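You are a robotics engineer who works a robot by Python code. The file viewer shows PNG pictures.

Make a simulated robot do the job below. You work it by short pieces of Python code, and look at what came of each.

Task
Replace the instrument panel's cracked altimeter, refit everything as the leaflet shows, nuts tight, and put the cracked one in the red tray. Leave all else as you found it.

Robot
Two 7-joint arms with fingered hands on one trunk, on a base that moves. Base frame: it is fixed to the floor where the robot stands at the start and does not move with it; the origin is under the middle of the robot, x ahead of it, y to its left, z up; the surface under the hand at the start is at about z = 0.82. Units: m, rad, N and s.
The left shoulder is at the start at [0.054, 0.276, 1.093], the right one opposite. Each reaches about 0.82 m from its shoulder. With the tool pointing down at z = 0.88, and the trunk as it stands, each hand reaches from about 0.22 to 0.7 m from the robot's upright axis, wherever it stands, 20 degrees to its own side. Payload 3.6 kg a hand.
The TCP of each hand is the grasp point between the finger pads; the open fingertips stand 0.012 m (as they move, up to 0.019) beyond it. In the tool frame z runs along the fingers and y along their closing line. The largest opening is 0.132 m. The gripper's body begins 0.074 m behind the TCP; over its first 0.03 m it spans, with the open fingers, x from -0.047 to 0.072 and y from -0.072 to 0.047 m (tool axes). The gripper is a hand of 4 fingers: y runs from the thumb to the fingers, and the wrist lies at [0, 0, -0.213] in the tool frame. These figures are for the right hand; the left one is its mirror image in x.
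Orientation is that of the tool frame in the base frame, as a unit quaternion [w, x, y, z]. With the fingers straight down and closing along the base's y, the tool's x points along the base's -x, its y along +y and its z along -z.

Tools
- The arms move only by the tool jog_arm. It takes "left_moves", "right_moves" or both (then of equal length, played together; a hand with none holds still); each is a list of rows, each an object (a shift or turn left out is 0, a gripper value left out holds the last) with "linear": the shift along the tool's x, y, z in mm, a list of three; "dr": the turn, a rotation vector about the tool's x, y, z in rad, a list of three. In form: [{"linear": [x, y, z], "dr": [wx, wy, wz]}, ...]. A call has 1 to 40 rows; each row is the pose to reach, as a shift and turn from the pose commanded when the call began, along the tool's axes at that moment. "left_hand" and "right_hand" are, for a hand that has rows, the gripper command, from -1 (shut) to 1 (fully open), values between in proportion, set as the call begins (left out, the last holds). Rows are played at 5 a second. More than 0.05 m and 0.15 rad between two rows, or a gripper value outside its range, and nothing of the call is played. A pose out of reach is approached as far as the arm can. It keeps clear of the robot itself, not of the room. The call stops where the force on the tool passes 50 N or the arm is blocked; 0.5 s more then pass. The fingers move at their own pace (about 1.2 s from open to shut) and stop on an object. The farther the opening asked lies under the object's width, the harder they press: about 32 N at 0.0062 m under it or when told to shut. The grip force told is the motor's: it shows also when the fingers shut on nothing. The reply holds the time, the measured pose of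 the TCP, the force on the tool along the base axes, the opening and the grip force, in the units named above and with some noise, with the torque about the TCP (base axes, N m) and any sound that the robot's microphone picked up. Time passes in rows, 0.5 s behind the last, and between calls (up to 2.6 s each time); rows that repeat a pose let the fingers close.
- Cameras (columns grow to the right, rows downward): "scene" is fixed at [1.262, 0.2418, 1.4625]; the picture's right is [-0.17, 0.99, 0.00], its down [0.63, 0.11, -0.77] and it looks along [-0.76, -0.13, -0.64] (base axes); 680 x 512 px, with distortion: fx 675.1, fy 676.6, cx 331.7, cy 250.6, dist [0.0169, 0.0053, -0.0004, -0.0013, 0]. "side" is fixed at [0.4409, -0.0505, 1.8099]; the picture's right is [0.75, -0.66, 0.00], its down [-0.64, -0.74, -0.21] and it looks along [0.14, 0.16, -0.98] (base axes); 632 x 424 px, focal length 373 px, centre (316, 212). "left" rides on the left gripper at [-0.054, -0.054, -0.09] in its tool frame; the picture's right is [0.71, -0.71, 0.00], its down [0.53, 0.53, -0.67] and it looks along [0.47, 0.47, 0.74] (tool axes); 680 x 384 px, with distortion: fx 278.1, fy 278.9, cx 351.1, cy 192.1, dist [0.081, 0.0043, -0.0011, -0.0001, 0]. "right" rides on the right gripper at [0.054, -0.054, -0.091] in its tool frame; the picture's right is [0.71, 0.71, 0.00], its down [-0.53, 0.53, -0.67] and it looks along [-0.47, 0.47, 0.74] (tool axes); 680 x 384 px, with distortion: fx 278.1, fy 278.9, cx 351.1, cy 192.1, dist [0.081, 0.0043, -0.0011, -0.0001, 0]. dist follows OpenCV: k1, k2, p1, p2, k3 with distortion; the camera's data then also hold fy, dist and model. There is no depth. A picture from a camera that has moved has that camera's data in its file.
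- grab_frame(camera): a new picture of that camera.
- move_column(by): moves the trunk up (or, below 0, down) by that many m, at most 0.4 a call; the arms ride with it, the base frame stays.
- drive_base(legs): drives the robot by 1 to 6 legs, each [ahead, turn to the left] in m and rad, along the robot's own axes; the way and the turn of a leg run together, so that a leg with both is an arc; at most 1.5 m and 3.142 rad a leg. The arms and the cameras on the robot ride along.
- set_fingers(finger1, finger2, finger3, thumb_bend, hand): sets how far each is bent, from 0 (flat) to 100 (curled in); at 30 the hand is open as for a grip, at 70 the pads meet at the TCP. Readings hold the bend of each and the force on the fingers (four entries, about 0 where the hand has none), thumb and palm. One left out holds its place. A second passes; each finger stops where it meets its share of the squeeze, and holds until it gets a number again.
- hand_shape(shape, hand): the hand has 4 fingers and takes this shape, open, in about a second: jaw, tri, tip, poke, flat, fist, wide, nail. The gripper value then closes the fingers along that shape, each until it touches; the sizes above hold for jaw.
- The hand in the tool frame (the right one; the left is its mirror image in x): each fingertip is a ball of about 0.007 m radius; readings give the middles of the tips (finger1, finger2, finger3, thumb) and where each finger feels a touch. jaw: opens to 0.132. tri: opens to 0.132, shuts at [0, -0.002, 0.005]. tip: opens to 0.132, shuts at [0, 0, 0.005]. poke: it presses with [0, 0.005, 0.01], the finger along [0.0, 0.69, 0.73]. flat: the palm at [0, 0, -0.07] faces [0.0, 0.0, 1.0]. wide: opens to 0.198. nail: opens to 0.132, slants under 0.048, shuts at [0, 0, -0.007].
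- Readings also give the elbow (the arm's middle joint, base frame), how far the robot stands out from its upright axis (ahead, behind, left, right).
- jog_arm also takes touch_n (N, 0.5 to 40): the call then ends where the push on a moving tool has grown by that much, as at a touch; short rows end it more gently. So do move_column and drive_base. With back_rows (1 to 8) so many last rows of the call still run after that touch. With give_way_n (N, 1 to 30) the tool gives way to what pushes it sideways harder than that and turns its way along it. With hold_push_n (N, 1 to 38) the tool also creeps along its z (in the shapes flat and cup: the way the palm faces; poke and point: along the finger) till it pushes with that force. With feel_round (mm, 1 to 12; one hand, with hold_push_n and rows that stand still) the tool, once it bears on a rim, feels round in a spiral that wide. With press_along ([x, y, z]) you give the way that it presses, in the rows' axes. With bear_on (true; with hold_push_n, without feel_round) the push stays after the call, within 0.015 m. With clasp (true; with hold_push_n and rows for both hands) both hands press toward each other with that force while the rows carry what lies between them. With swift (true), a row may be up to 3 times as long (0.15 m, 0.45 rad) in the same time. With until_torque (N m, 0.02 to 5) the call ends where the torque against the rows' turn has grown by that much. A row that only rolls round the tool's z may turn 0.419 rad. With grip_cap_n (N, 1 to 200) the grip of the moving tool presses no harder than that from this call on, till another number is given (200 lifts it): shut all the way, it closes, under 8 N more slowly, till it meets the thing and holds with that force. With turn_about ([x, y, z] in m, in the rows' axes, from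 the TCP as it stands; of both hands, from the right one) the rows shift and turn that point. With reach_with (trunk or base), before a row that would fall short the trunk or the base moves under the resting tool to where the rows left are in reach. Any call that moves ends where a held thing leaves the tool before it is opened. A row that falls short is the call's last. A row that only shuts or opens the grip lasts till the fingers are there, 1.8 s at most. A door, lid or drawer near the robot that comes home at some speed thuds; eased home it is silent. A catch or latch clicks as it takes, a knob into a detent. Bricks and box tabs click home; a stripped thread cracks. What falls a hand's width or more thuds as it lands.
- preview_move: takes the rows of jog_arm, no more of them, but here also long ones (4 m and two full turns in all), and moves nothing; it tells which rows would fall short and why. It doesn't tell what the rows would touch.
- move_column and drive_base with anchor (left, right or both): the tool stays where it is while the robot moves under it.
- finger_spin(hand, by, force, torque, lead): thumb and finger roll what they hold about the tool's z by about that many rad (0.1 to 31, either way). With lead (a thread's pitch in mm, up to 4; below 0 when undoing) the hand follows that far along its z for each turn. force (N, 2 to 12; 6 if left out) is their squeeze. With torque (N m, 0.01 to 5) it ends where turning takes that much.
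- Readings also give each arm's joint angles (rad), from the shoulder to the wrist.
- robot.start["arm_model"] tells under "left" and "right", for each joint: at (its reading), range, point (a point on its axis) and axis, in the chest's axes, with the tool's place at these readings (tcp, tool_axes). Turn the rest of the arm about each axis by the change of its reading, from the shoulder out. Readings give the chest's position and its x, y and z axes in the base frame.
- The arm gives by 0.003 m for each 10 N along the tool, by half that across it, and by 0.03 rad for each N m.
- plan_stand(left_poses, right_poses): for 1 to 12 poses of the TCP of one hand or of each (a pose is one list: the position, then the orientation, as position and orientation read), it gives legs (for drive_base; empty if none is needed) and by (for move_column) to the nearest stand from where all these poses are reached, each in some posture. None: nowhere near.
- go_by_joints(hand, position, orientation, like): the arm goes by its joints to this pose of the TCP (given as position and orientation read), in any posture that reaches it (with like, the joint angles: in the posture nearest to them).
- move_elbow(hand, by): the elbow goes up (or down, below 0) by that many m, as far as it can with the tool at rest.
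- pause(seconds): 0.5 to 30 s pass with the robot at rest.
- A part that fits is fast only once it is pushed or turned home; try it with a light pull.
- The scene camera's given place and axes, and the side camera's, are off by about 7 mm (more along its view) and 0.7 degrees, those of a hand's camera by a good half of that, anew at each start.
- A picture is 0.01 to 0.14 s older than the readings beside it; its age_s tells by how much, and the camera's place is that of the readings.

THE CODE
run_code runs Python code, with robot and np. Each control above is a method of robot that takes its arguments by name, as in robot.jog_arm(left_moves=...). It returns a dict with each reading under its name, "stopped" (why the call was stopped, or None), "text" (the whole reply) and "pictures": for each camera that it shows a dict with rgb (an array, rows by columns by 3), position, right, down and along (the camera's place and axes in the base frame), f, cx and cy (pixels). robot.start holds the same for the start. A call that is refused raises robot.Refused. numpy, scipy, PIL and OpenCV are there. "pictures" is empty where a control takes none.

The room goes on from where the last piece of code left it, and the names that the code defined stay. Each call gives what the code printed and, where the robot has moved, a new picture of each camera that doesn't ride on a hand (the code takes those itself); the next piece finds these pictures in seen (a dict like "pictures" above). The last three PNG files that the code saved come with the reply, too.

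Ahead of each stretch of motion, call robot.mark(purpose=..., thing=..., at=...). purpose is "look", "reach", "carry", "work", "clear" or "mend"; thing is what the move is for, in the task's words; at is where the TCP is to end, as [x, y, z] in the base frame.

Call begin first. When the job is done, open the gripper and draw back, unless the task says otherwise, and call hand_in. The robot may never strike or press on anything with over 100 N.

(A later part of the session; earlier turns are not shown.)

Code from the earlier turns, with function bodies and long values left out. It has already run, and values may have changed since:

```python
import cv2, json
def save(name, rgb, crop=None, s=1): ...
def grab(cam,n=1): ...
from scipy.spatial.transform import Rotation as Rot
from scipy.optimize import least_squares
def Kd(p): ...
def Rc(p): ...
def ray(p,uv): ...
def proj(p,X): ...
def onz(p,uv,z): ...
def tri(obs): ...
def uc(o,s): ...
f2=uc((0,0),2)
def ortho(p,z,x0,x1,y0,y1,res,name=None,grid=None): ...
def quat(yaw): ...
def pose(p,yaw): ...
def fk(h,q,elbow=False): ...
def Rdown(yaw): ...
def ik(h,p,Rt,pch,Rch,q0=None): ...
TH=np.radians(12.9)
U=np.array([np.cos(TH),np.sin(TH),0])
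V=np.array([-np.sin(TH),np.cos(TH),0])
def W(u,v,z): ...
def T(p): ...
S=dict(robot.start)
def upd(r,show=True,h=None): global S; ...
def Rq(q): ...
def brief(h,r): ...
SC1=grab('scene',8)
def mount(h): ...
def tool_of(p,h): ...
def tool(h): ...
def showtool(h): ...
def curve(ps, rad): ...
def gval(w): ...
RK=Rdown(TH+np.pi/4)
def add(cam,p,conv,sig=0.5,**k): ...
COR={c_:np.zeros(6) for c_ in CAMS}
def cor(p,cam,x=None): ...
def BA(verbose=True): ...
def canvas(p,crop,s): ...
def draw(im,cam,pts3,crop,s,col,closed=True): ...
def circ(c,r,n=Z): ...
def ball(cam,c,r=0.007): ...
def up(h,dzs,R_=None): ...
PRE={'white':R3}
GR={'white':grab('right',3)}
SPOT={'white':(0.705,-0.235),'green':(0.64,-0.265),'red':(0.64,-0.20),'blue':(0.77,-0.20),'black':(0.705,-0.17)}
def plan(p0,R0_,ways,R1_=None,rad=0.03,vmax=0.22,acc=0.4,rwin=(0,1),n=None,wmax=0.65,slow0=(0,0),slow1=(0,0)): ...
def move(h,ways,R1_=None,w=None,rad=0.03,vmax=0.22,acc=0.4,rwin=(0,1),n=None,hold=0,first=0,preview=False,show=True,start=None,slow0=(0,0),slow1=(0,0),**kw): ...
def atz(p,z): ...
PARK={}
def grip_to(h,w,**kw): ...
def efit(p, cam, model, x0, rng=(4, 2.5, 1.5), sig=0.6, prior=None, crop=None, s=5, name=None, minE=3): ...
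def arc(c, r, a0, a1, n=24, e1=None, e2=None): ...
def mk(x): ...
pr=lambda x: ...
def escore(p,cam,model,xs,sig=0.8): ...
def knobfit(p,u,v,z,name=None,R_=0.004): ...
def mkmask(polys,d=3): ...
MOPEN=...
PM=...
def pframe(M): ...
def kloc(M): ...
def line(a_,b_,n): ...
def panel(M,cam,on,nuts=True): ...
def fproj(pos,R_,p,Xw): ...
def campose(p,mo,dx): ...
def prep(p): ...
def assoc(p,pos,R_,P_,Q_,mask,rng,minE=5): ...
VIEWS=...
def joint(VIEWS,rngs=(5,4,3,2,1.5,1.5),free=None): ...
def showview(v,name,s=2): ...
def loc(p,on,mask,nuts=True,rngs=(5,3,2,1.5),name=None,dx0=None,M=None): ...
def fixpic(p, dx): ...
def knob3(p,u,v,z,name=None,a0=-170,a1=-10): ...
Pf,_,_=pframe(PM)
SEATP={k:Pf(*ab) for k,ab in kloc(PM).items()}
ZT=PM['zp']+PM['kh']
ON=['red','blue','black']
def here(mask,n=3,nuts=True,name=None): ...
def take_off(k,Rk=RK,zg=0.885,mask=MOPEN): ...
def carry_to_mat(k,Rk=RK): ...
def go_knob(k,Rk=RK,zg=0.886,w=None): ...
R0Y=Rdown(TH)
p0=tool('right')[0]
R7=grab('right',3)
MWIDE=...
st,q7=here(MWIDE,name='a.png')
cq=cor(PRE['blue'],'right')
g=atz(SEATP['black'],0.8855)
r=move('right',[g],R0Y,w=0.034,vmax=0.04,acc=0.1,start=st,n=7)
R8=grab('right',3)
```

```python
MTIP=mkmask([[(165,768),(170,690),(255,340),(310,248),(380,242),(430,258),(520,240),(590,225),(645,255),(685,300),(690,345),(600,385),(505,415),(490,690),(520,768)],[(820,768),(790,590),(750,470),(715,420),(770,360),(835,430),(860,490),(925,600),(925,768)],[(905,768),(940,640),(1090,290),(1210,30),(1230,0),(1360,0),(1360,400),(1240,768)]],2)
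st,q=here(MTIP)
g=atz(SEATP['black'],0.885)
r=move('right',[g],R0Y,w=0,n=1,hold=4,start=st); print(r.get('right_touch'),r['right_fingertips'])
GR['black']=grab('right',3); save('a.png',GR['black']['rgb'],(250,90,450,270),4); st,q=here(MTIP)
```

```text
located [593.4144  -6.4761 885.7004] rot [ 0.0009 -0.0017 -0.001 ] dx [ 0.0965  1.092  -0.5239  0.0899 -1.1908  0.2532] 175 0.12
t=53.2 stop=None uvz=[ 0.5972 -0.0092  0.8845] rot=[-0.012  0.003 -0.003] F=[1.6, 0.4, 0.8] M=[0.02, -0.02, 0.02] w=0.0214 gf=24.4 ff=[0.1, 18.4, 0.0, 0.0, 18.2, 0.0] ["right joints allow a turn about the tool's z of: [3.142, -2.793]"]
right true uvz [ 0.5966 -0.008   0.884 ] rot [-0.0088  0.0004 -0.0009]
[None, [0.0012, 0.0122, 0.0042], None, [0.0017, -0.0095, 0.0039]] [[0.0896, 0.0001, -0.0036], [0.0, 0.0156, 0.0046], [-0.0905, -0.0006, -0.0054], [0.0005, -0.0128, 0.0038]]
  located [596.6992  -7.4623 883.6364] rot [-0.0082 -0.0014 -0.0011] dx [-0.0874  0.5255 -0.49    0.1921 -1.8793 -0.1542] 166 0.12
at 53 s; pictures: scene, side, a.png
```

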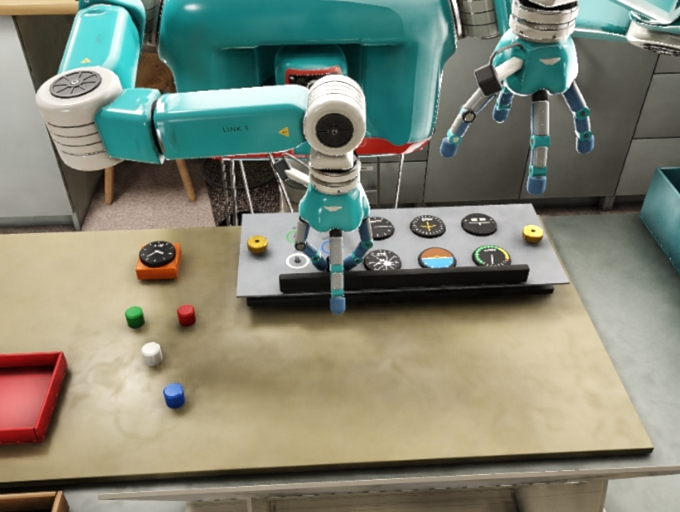

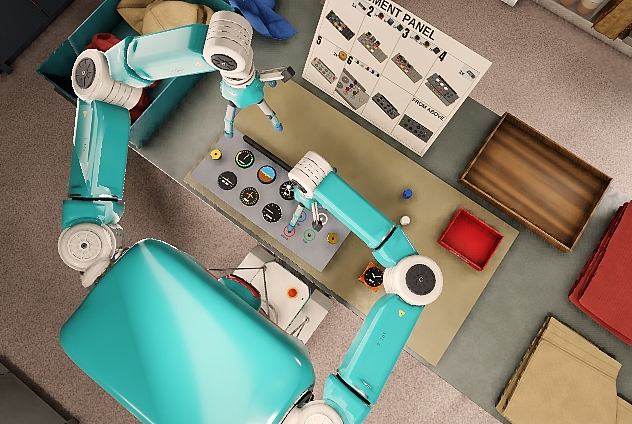

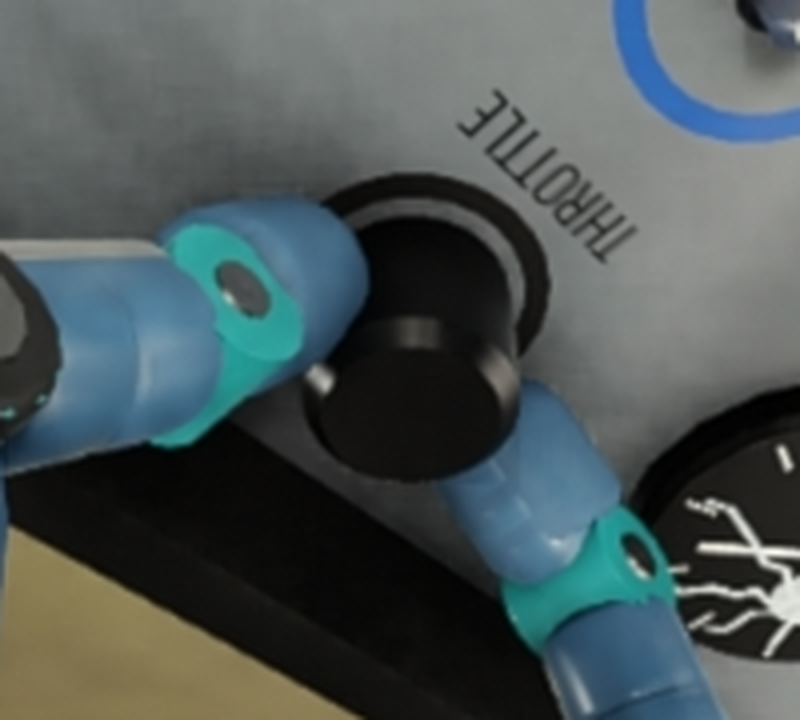

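```python
carry_to_mat('black',R0Y)
save('a.png',PARK['black']['rgb'],s=2); print(S['right_fingertips'])
```

```text
t=56.0 stop=None uvz=[ 0.7093 -0.16    0.8544] rot=[-0.002  0.004  0.001] F=[-0.4, -0.7, -0.3] M=[-0.01, 0.01, -0.01] w=0.0214 gf=32.1 ff=[0.0, 27.6, 0.1, 0.0, 27.4, 0.0] ["right joints allow a turn about the tool's z of: [3.491, -2.443]", 'heard: pop']
right true uvz [ 0.7081 -0.1605  0.854 ] rot [0.0008 0.0019 0.0002]
t=58.1 stop=stopped in row 7 (right hand): the force on the tool changed by as much as was asked; the commanded pose now lies on the row's line, as far along as the tool got uvz=[ 0.7086 -0.1579  0.8466] rot=[-0.     0.004  0.001] F=[0.6, -0.1, -0.3] M=[-0.03, 0.01, 0.01] w=0.022 gf=32.0 ff=[0.1, 28.0, 0.1, 0.0, 27.9, 0.0] ["right joints allow a turn about the tool's z of: [3.665, -2.443]", "stopped in row 7 (right hand): the force on the tool changed by as much as was asked; the commanded pose now lies on the row's line, as far along as the tool got"]
right true uvz [ 0.709  -0.159   0.8471] rot [ 0.0002  0.0029 -0.0007]
t=59.4 stop=None uvz=[ 0.7088 -0.158   0.8467] rot=[-0.002  0.004  0.001] F=[0.1, -0.3, -0.5] M=[-0.02, -0.02, 0.03] w=0.0346 gf=0.2 ff=[0.1, 0.0, 0.0, 0.1, 0.0, 0.0] ["right joints allow a turn about the tool's z of: [3.665, -2.443]"]
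[[0.0907, -0.0004, -0.0048], [0.0005, 0.0218, 0.0039], [-0.0907, 0.0004, -0.0053], [-0.0007, -0.0223, 0.0051]]
at 59 s; pictures: scene, side, a.png
```

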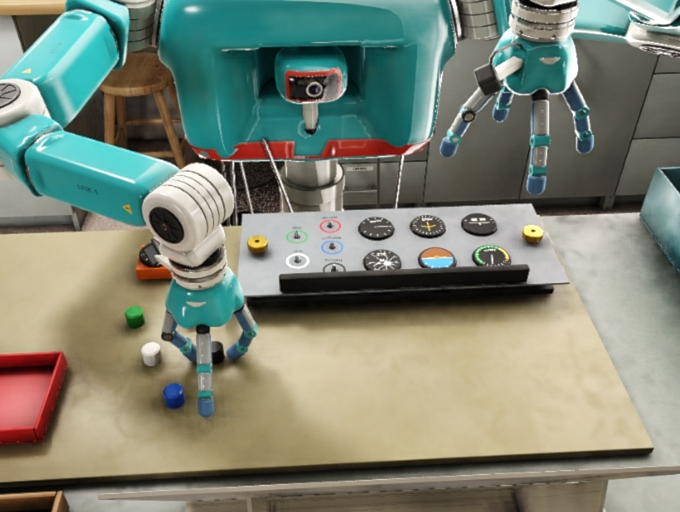

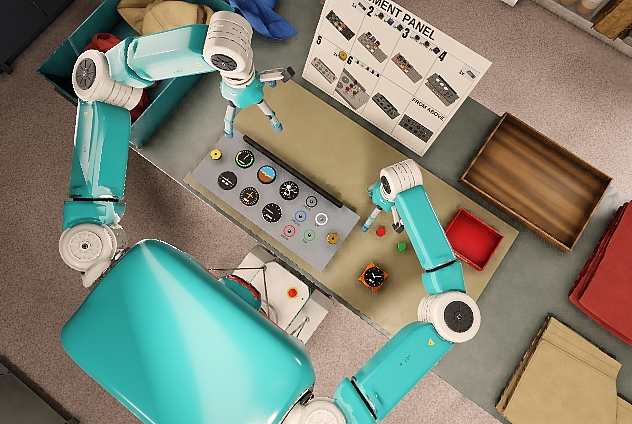

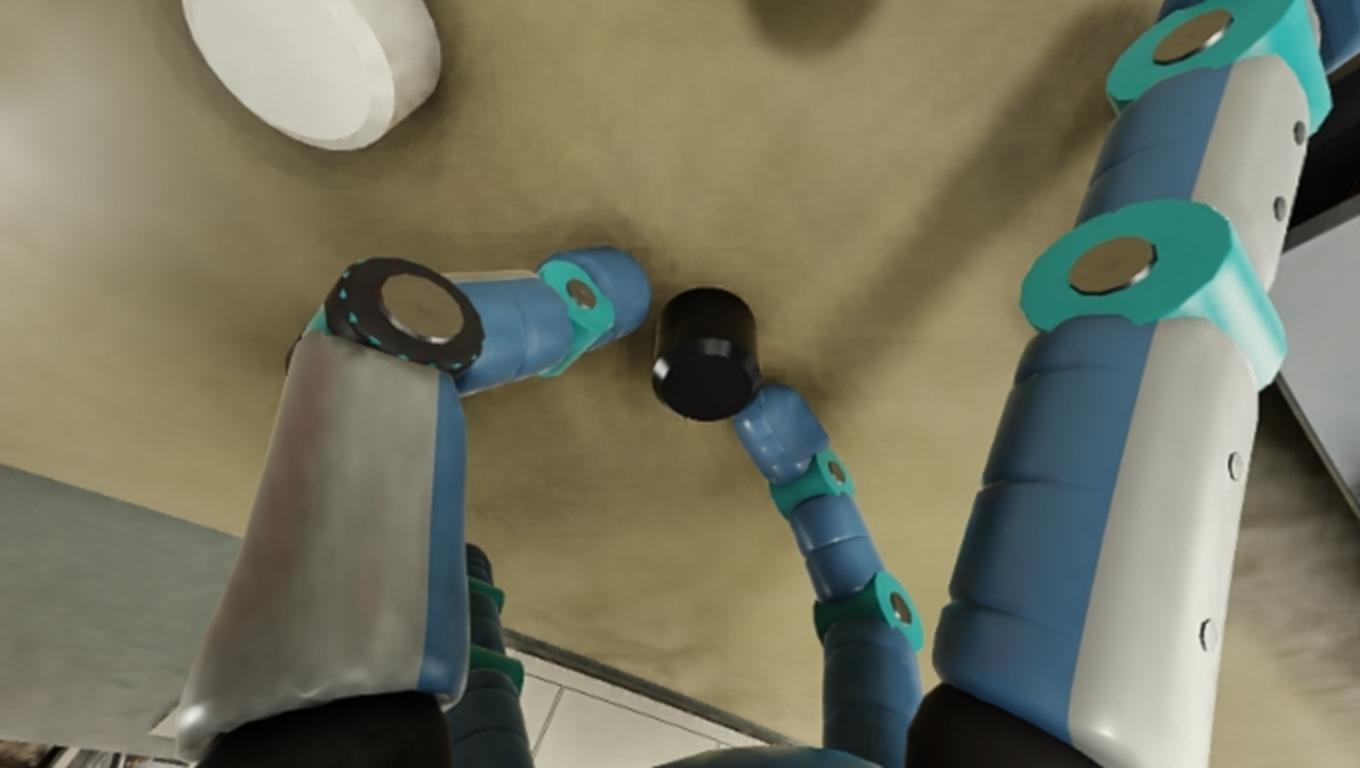

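```python
NUT={'right':Pf(0,PM['nv']),'left':Pf(0,0.1905)}
RN=Rdown(TH+np.radians(62))
p0=tool('right')[0]; g=atz(NUT['right'],0.886)
robot.mark(purpose='reach',thing='right nut',at=list(g))
r=move('right',[atz(p0,0.925),atz(g,0.925),g],RN,w=0.042,rad=[0.028,0.02],slow0=(0.012,0.08),slow1=(0.022,0.05),rwin=(0.2,0.8),wmax=0.72)
print(r['right_fingertips'])
st,qN=here(MTIP,name='a.png'); save('b.png',qN['rgb'],(270,110,430,240),7)
```

```text
t=63.4 stop=None uvz=[ 0.5467 -0.11    0.8851] rot=[-0.002 -0.     1.085] F=[-0.1, -0.4, 0.1] M=[0.0, 0.05, 0.03] w=0.0396 gf=0.0 ff=[0.0, 0.1, 0.1, 0.1, 0.0, 0.0] ["right joints allow a turn about the tool's z of: [4.014, -1.92]"]
right true uvz [ 0.5468 -0.1099  0.8859] rot [-0.001  -0.0008  1.0841]
[[0.0965, -0.0001, -0.0083], [0.0, 0.0268, 0.0063], [-0.0947, 0.0002, -0.0078], [0.0001, -0.0273, 0.0061]]
  located [ 547.1363 -108.9806  885.4271] rot [ 0.0007 -0.0011  1.084 ] dx [ 0.3412  0.7985 -0.6196  1.5387  0.2352 -0.043 ] 288 0.12
at 63 s; pictures: scene, side, a.png, b.png
```

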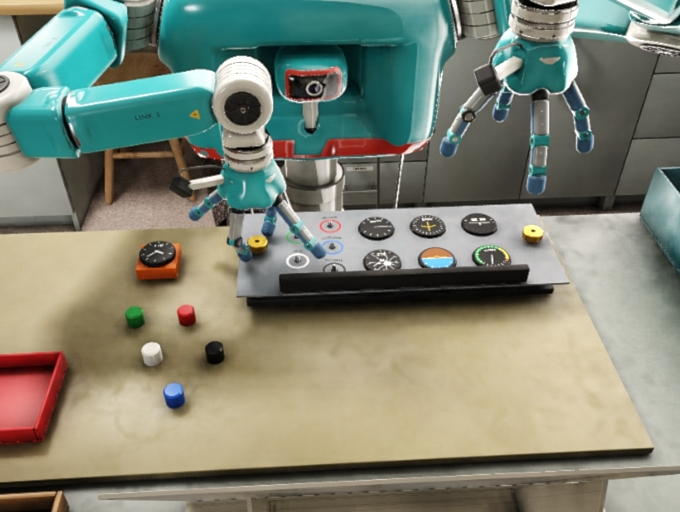

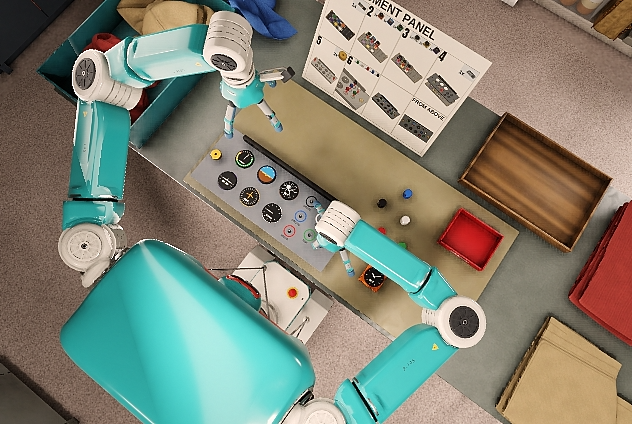

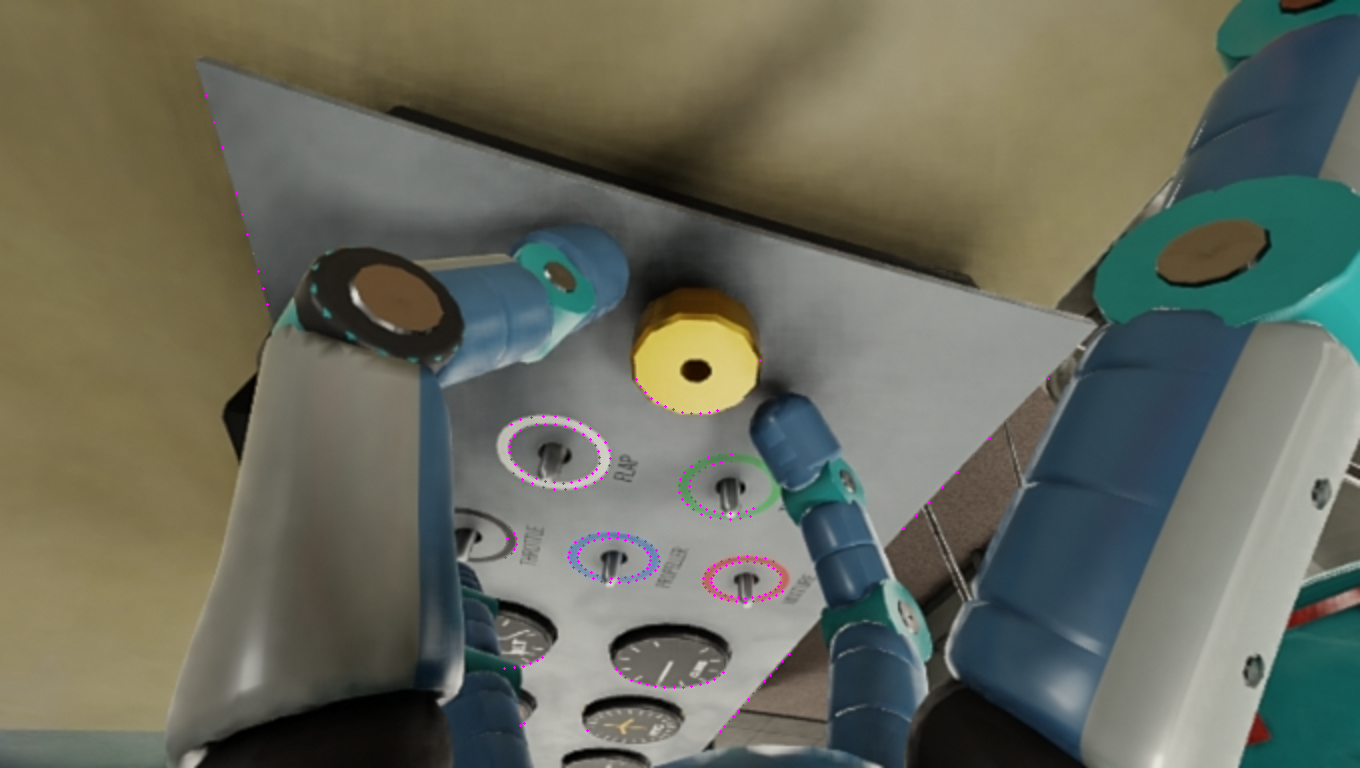

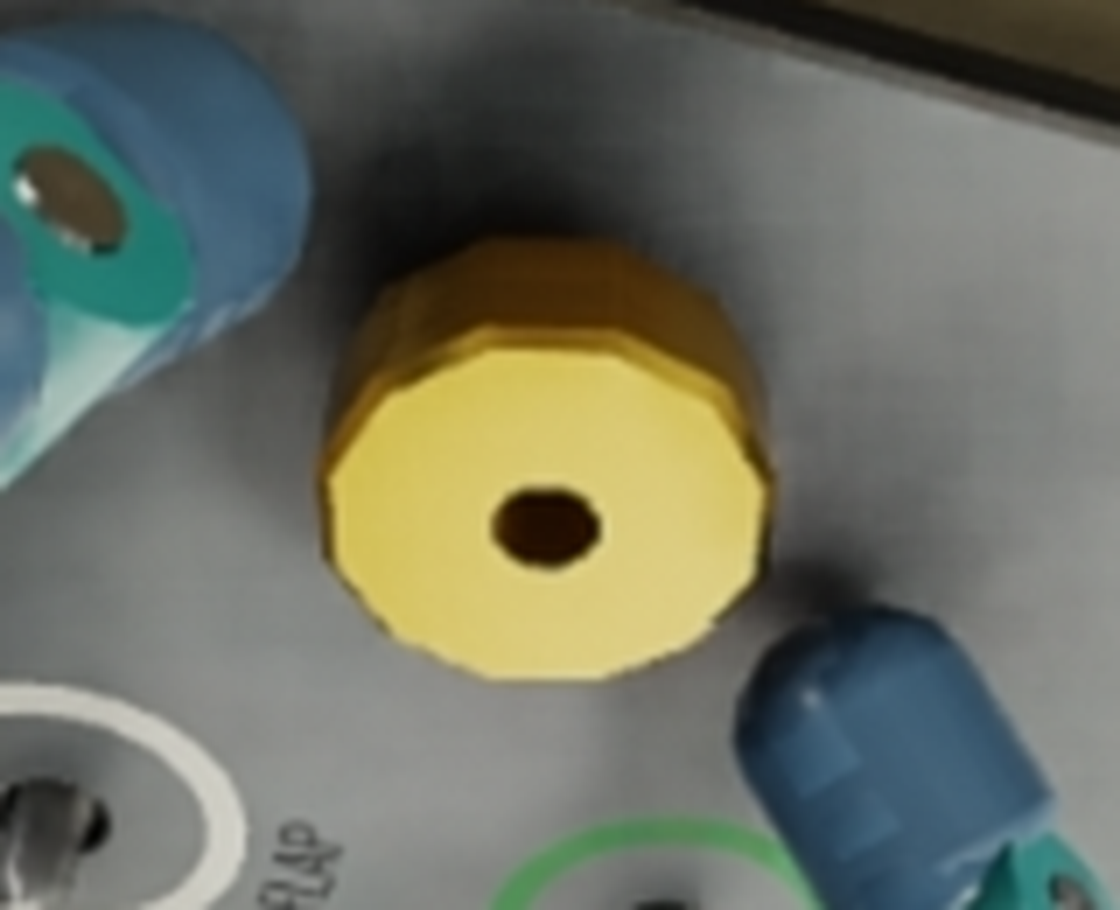

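```python
def poly(c,r,ph,cam=None,side=0,n=12,k=4,e1=U,e2=V):
    P_=[];Q_=[]
    for i in range(n):
        a0,a1=ph+2*np.pi*i/n,ph+2*np.pi*(i+1)/n
        A_=c+r*(np.cos(a0)*e1+np.sin(a0)*e2); B_=c+r*(np.cos(a1)*e1+np.sin(a1)*e2)
        for t in np.linspace(.15,.85,k): P_.append(A_+(B_-A_)*t); Q_.append(A_+(B_-A_)*(t+.01))
    return np.array(P_),np.array(Q_)
def facing(PQ,c,camdir,lim):
    d=PQ[0]-c; d[:,2]=0; d/=np.linalg.norm(d,axis=1)[:,None]; m=d@camdir>lim; return m
def camdir(p,c): d=np.array(p['position'])-c; d[2]=0; return d/np.linalg.norm(d)
def nutmodel(x):
    c=W(*x[:3]); return [poly(c,x[4],x[3]),arc(c,x[5],0,340,18)]
c0=T(NUT['right']); best=None
xs=[(c0[0]+i,c0[1],z,ph,r_,.0032) for i in (-.0005,0,.0005) for z in np.arange(.882,.888,.0005) for ph in np.arange(0,.52,.065) for r_ in (.0128,.0134)]
x0=xs[int(np.argmax(escore(qN,'right',nutmodel,xs)))]
x,e,cv=efit(qN,'right',nutmodel,x0,rng=(2,1.5),prior=lambda x:[(x[1]-c0[1])*1e5],name='ret'); print(x*1000,e); outs=[cv]
for v in (VIEWS[2],VIEWS[3]):
    q=fixpic(v['p'],v['dx'])
    x2,e,cv=efit(q,'right',nutmodel,x,rng=(4,2,1.5),prior=lambda y:[(y[2]-x[2])*1e5],name='ret',crop=(int(proj(cor(q,'right'),W(*x[:3]))[0])-60,0,int(proj(cor(q,'right'),W(*x[:3]))[0])+60,110)); print(x2*1000,e); outs.append(cv)
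save('a.png',np.hstack(outs))
cq=cor(qN,'right'); nn_=uc((270,110),7)
for uv in [(550,347),(550,325),(550,238)]:
    o,v=ray(cq,nn_(*uv)); c_=W(*x[:3]); d=camdir(cq,c_); t=(0.0135-(o-c_)@d)/(v@d); print(uv,T(o+v*t))
for uv in [(200,62),(1096,322)]: print('corner',T(onz(cq,f2(*uv),PM['zp'])))
```

```text
[ 547.4804 -108.2488  884.3259    0.2052   13.1397    3.0072] 0.10173918743136393
[ 547.3359 -108.3489  884.3259    3.8933   13.0336    3.1118] 0.10514034502080871
[ 547.5645 -108.4685  884.3259  -14.9567   13.1156    3.2267] 0.15318358127912243
(550, 347) [ 0.5511 -0.1213  0.8851]
(550, 325) [ 0.5511 -0.1213  0.883 ]
(550, 238) [ 0.5512 -0.1212  0.8741]
corner [ 0.6361 -0.1333  0.8689]
corner [ 0.4642 -0.1343  0.8689]
at 63 s; pictures: a.png
```

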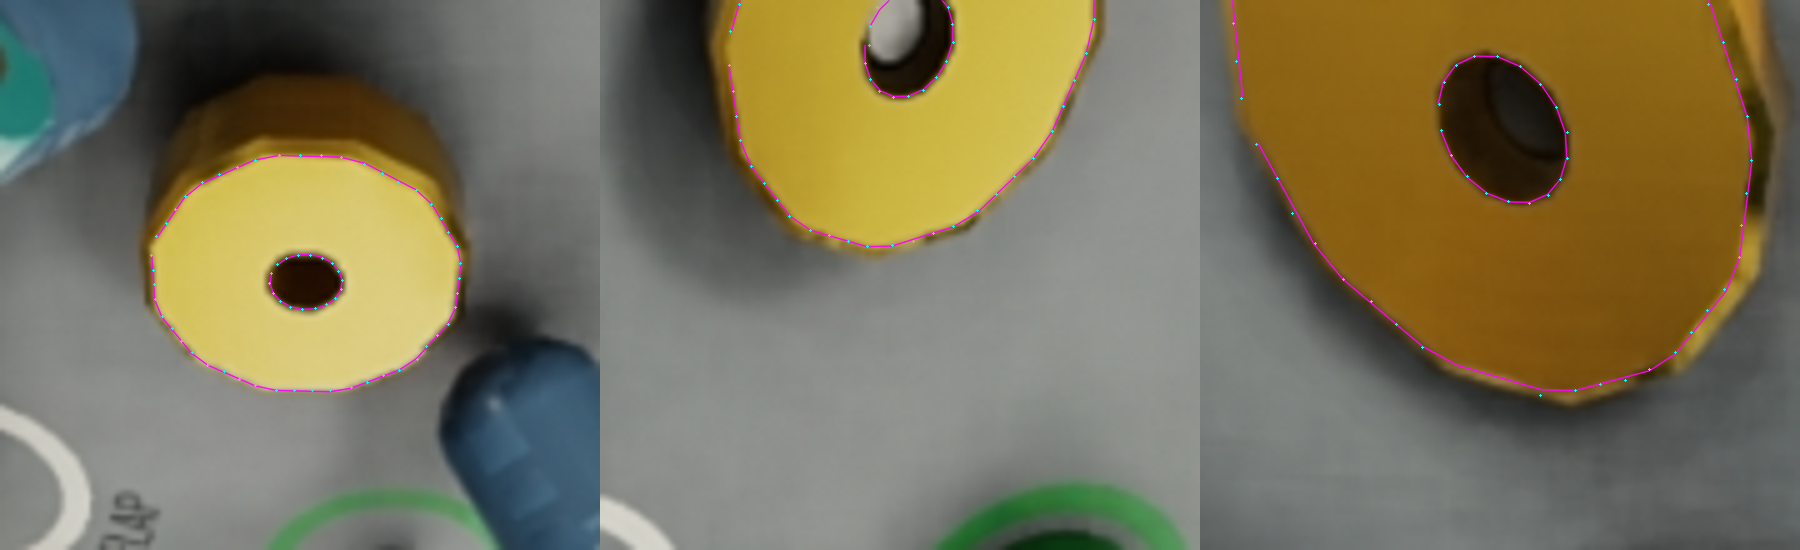

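```python
NUT['right']=W(0.54746,-0.10835,PM['zp']); NTOP=0.8843
g=atz(NUT['right'],0.8843)
r=move('right',[g],RN,w=0,n=1,hold=5,start=st); print(r.get('right_touch'),r['right_fingertips'])
robot.mark(purpose='work',thing='right nut',at=list(g))
r=upd(robot.jog_arm(right_moves=[{'dr':[0,0,-a_]} for a_ in (0.04,0.08,0.12)],until_torque=0.8),h='right')
def nutfit(q,c,z0,name='a.png',dz=(-.001,.012)):
    c0=T(c)
    def m(x):
        c=W(*x[:3]); return [poly(c,.0131,x[3]),arc(c,.00305,0,340,18)]
    xs=[(c0[0],c0[1],z,ph) for z in z0+np.arange(dz[0],dz[1],.0004) for ph in np.arange(0,.52,.065)]
    x0=xs[int(np.argmax(escore(q,'right',m,xs)))]
    x,e=efit(q,'right',m,x0,rng=(2,1.5),prior=lambda x:[(x[1]-c0[1])*2e4,(x[0]-c0[0])*2e4],name=name)[:2]; print('  nut',x[:3]*1000,'phase',round(x[3],3),round(e,2)); return x
st,q=here(MTIP); x=nutfit(q,NUT['right'],NTOP,dz=(-.001,.002))
```

```text
t=65.0 stop=None uvz=[ 0.5495 -0.1091  0.8848] rot=[ 0.    -0.002  1.082] F=[1.3, 3.2, 0.2] M=[0.03, -0.04, 0.04] w=0.0238 gf=32.0 ff=[0.0, 27.8, 0.0, 0.0, 29.1, 0.1] ["right joints allow a turn about the tool's z of: [4.014, -1.92]"]
right true uvz [ 0.5483 -0.1096  0.8834] rot [ 0.0032 -0.0006  1.0829]
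[None, [0.0016, 0.0149, 0.0053], None, [0.0013, -0.0129, 0.0045]] [[0.0859, 0.0006, -0.0012], [0.0002, 0.0182, 0.005], [-0.0858, -0.0002, -0.0009], [0.0, -0.0155, 0.0038]]
t=65.9 stop=None uvz=[ 0.5493 -0.1089  0.885 ] rot=[0.004 0.    1.198] F=[2.5, 3.6, -0.2] M=[0.03, 0.0, 0.01] w=0.0238 gf=32.2 ff=[0.1, 27.6, 0.0, 0.0, 29.7, 0.1] ["right joints allow a turn about the tool's z of: [4.189, -1.745]"]
  located [ 548.8085 -107.3297  883.5854] rot [0.0065 0.0003 1.1973] dx [ 0.0364  0.8086 -0.5893 -0.741  -0.7267 -0.2355] 270 0.12
  nut [ 547.6218 -108.3512  884.5114] phase 0.093 0.1
at 66 s; pictures: scene, side, a.png
```

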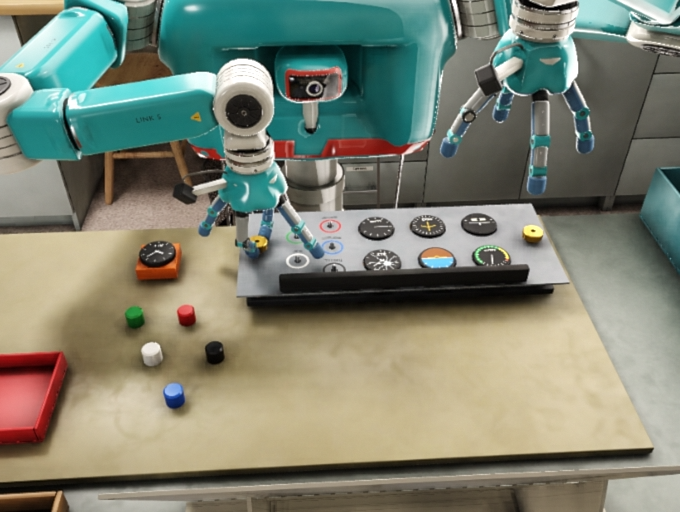

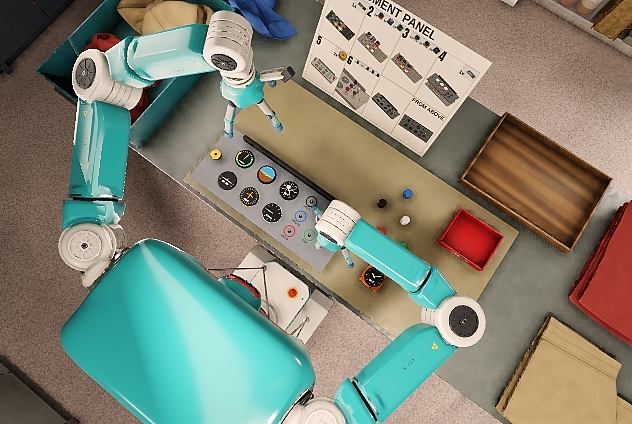

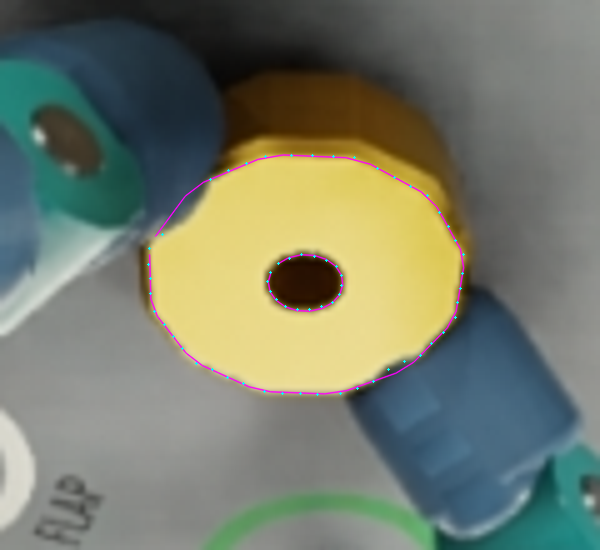

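```python
r=move('right',[atz(NUT['right'],0.8843)+W(0.0003,0.0003,0)],None,n=1,start=st)
r=upd(robot.finger_spin(hand='right',by=-6.28,force=6,lead=-1.5),h='right'); print(r['text'])
st,q=here(MTIP,nuts=False); x=nutfit(q,NUT['right'],NTOP)
```

```text
t=66.2 stop=None uvz=[ 0.5493 -0.1089  0.885 ] rot=[0.004 0.    1.198] F=[2.4, 3.3, 0.3] M=[-0.02, -0.01, -0.03] w=0.0238 gf=32.0 ff=[0.0, 27.7, 0.0, 0.1, 29.6, 0.1] ["right joints allow a turn about the tool's z of: [4.189, -1.745]"]
right true uvz [ 0.5487 -0.1082  0.8843] rot [0.008  0.0006 1.1984]
t=117.0 stop=the grip shut on nothing uvz=[ 0.5479 -0.1091  0.897 ] rot=[-0.013 -0.006 -1.599] F=[1.8, -0.1, 3.3] M=[0.02, -0.04, -0.04] w=0.0 gf=2.3 ff=[0.1, 3.8, 0.0, 0.0, 0.0, 0.0] ['fingers rolled: -6.283', 'strokes: 5', 'stopped: the grip shut on nothing']
t: 117.0
left_position: [0.5862, 0.3276, 1.0798]
left_orientation: [0.0, -0.109, 0.994, 0.0]
left_wrist_force: [-0.4, -0.3, 0.1]
left_wrist_torque: [0.01, 0.01, -0.02]
left_grip_width: 0.132
left_grip_force: 0.0
left_shape: jaw
left_bend: [30.0, 30.0, 30.0, 30.0]
left_finger forces: [0.0, 0.0, 0.0, 0.0, 0.1, 0.1]
left_fingertips: [[-0.073, 0.0003, 0.0054], [-0.0003, 0.0733, 0.0052], [0.0728, -0.0001, 0.0054], [-0.0001, -0.0731, 0.0053]]
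left_joint angles: [1.656, 0.965, -0.887, 1.6, -1.335, 2.012, -0.492]
left_elbow: [0.3949, 0.5013, 1.1673]
right_position: [0.5584, 0.016, 0.897]
right_orientation: [0.002, 0.634, 0.773, -0.006]
right_wrist_force: [1.8, -0.1, 3.3]
right_wrist_torque: [0.02, -0.04, -0.04]
right_grip_width: 0.0
right_grip_force: 2.3
right_shape: tip
right_bend: [5.0, 70.0, 6.0, 70.0]
right_finger forces: [0.1, 3.8, 0.0, 0.0, 0.0, 0.0]
right_fingertips: [[0.0966, -0.0003, -0.0089], [-0.0002, 0.0068, 0.0054], [-0.0961, -0.0004, -0.0094], [-0.0003, -0.0044, 0.0051]]
right_touch: [-, [0.0003, 0.0051, 0.0124], -, -]
right_joint angles: [1.419, 0.632, -1.059, 1.993, 1.552, -1.761, 1.644]
right_elbow: [0.6057, -0.2619, 1.0564]
trunk travel left (down, up): [-0.349, 0.327]
robot x, y, heading: [0.1791, 0.0128, 0.22]
stands out: [0.545, 0.253, 0.505, 0.421]
chest position: [0.1943, 0.0158, 1.0717]
chest axes: [[0.974, 0.2171, -0.0641], [-0.2175, 0.9761, 0.0], [0.0625, 0.014, 0.9979]]
fingers rolled: -6.283
strokes: 5
stopped: the grip shut on nothing
  located [ 547.2605 -108.8225  897.1041] rot [-0.0139 -0.0055 -1.6075] dx [-0.3231  0.2179  0.313  -0.7665  2.7194 -9.3033] 103 0.12
  nut [ 547.459  -108.3529  883.536 ] phase 0.342 0.62
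at 117 s; pictures: scene, side, a.png
```

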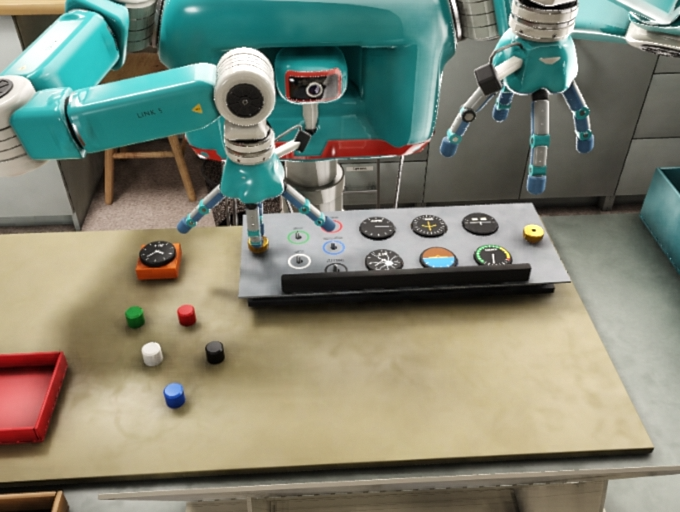

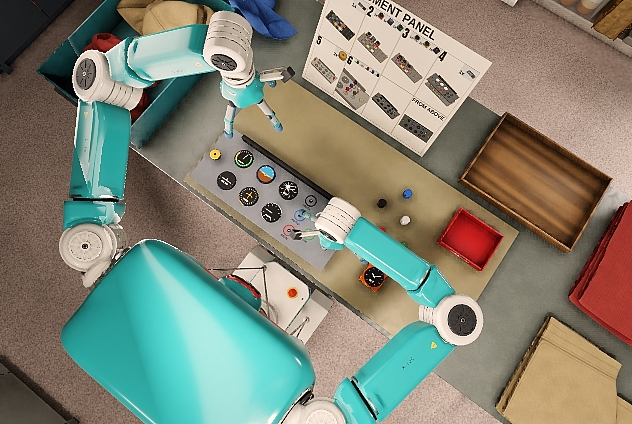

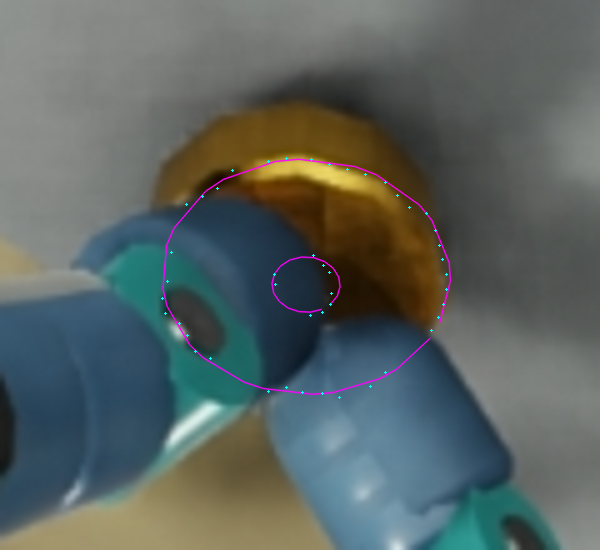

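```python
SC9=grab('scene',8); SD9=grab('side',6); R9=grab('right',4)
save('a.png',SC9['rgb'],(225,185,585,325),4)
ga=cv2.cvtColor(SC1['rgb'],cv2.COLOR_RGB2GRAY); gb=cv2.cvtColor(SC9['rgb'],cv2.COLOR_RGB2GRAY)
save('b.png',np.dstack([ga,gb,gb]),(225,185,585,325),4)
save('c.png',R9['rgb'],s=2)
```

```text
at 117 s; pictures: a.png, b.png, c.png
```

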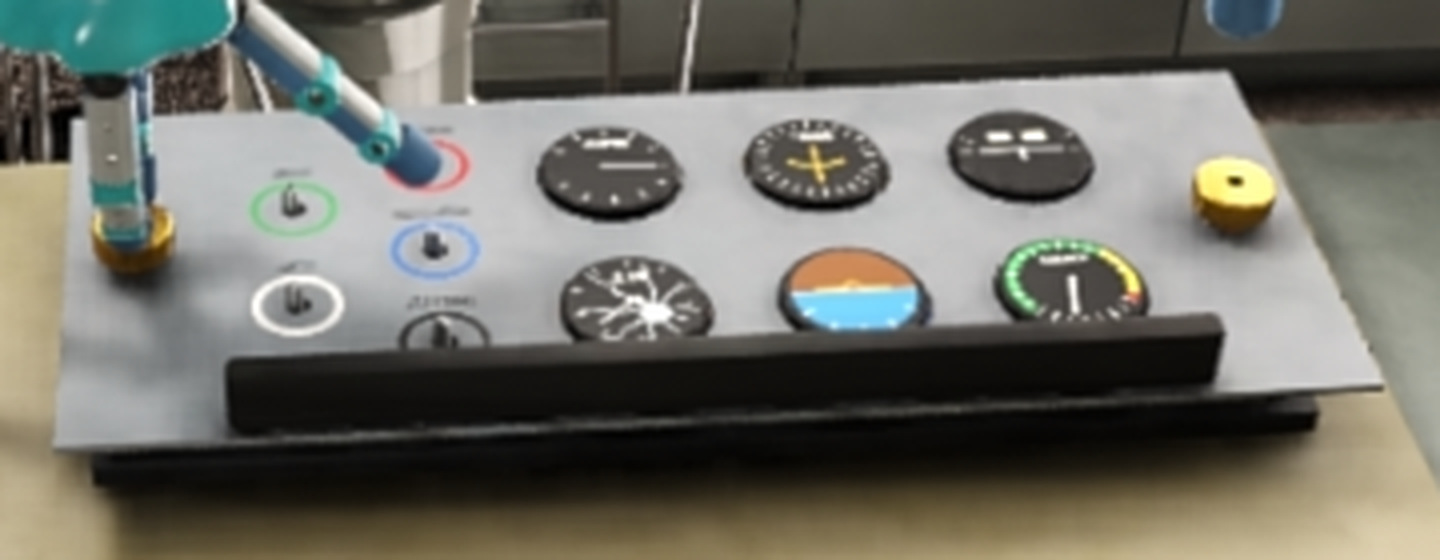

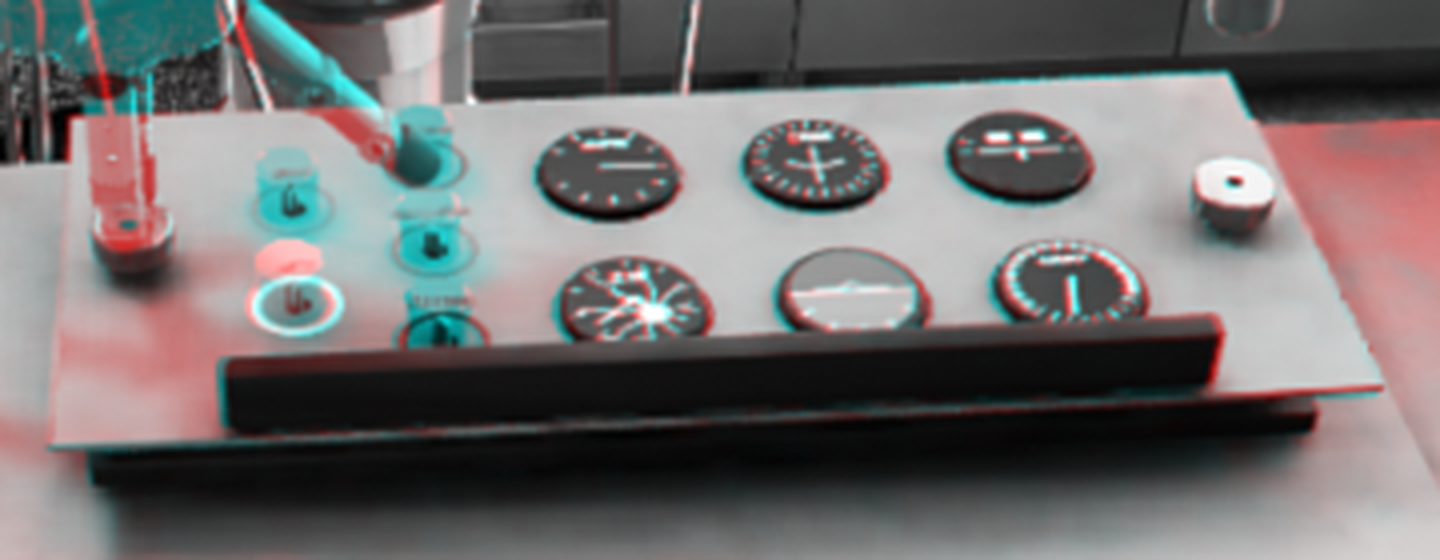

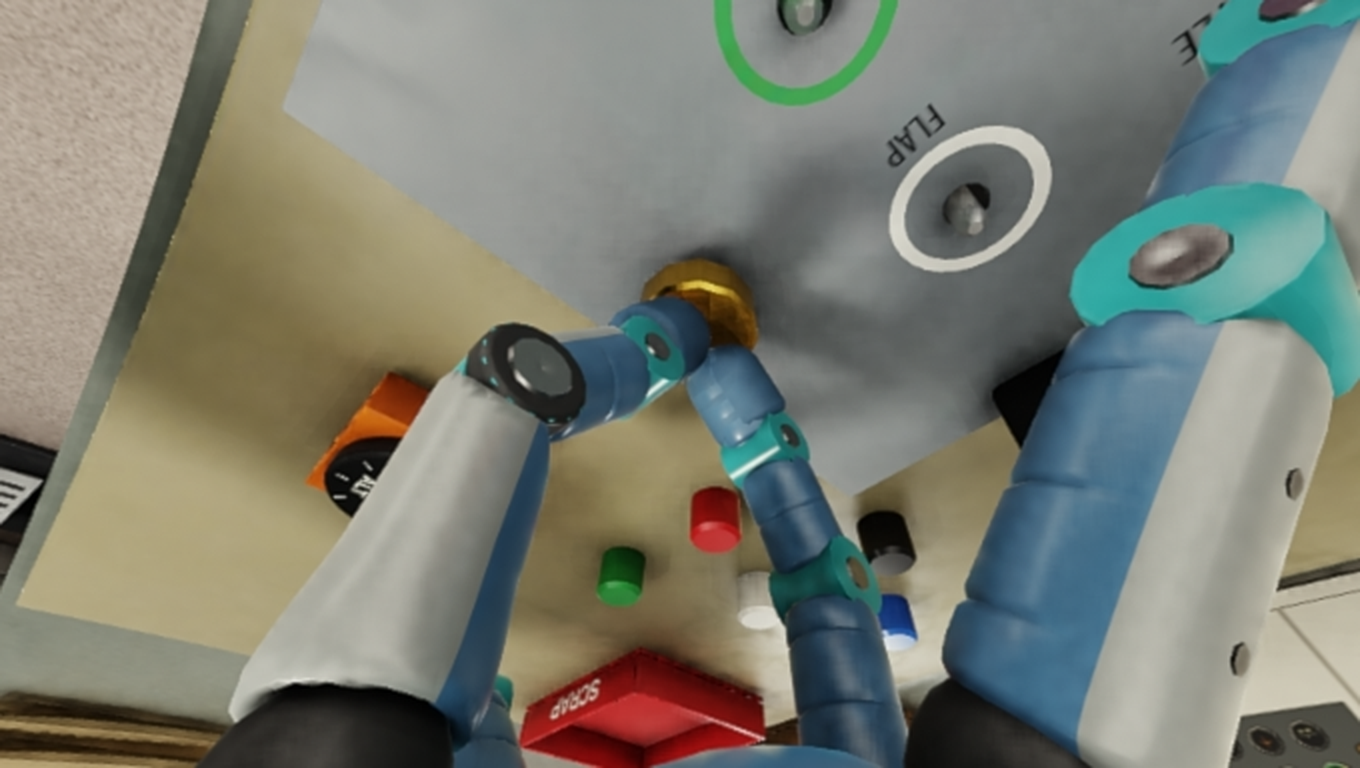

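```python
def loc(p,on,mask,nuts=True,rngs=(6,4,3,2,1.5),name=None,dx0=None,M=None,sg=(.0025,.0025,.001,.003,.003,.008)):
    dx=np.zeros(6) if dx0 is None else np.array(dx0,float); M=M or PM
    for rng in rngs:
        pos,R_=campose(p,COR['right'],dx); P_,Q_=panel(M,pos,on,nuts); idx,E,nn=assoc(p,pos,R_,P_,Q_,mask,rng)
        def f(d):
            pos,R_=campose(p,COR['right'],d); r_=((fproj(pos,R_,p,P_[idx])-E)*nn).sum(1)/(0.4 if rng<3.5 else 1.0)
            return np.r_[np.sign(r_)*np.sqrt(np.log1p(r_**2)),d/np.array(sg)]
        so=least_squares(f,dx,x_scale=0.001); dx=so.x
    if name: showview(dict(p=p,dx=dx,on=on,nuts=nuts,**{'as':(idx,)}),name)
    return fixpic(p,dx),dx,len(idx),float(np.median(np.abs(so.fun[:-6]))*.4)
p0=tool('right')[0]; nR=NUT['right']+W(0.0005,0.001,0)
robot.mark(purpose='mend',thing='right nut',at=list(atz(nR,0.885)))
r=move('right',[atz(nR,0.908)],None,w=0.04,n=2)
r=upd(robot.hand_shape(shape='jaw',hand='right'),h='right')
r=move('right',[atz(nR,0.908),atz(nR,0.887)],Rdown(TH+np.radians(-160)),w=0.042,rad=0,slow0=(0.004,0.003),slow1=(0.02,0.04),wmax=0.9,rwin=(0,0.95),n=11)
print(r['right_joint angles'])
R10=grab('right',3); save('a.png',R10['rgb'],s=2)
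```

```text
t=117.9 stop=None uvz=[ 0.5472 -0.1072  0.9069] rot=[-0.015 -0.004 -1.599] F=[-0.3, -0.7, -1.0] M=[-0.02, -0.02, 0.0] w=0.04 gf=0.0 ff=[0.1, 0.0, 0.0, 0.0, 0.0, 0.1] ["right joints allow a turn about the tool's z of: [1.396, -4.538]"]
right true uvz [ 0.5473 -0.1087  0.9079] rot [-0.013  -0.0057 -1.5998]
t=118.8 stop=None uvz=[ 0.5471 -0.1074  0.9066] rot=[-0.015 -0.004 -1.599] F=[0.5, -0.4, -0.3] M=[0.01, 0.02, 0.0] w=0.1315 gf=0.1 ff=[0.0, 0.1, 0.0, 0.0, 0.0, 0.0] []
t=121.3 stop=None uvz=[ 0.547  -0.1052  0.8884] rot=[-0.003  0.002 -2.788] F=[-0.4, 0.2, 0.2] M=[-0.01, -0.04, -0.03] w=0.0416 gf=0.0 ff=[0.0, 0.1, 0.0, 0.0, 0.0, 0.1] ["right joints allow a turn about the tool's z of: [0.175, -5.76]"]
right true uvz [ 0.5464 -0.1069  0.888 ] rot [-0.0051 -0.0017 -2.7873]
[1.457, 0.656, -1.133, 2.004, 1.559, -1.679, 2.838]
at 121 s; pictures: scene, side, a.png
```

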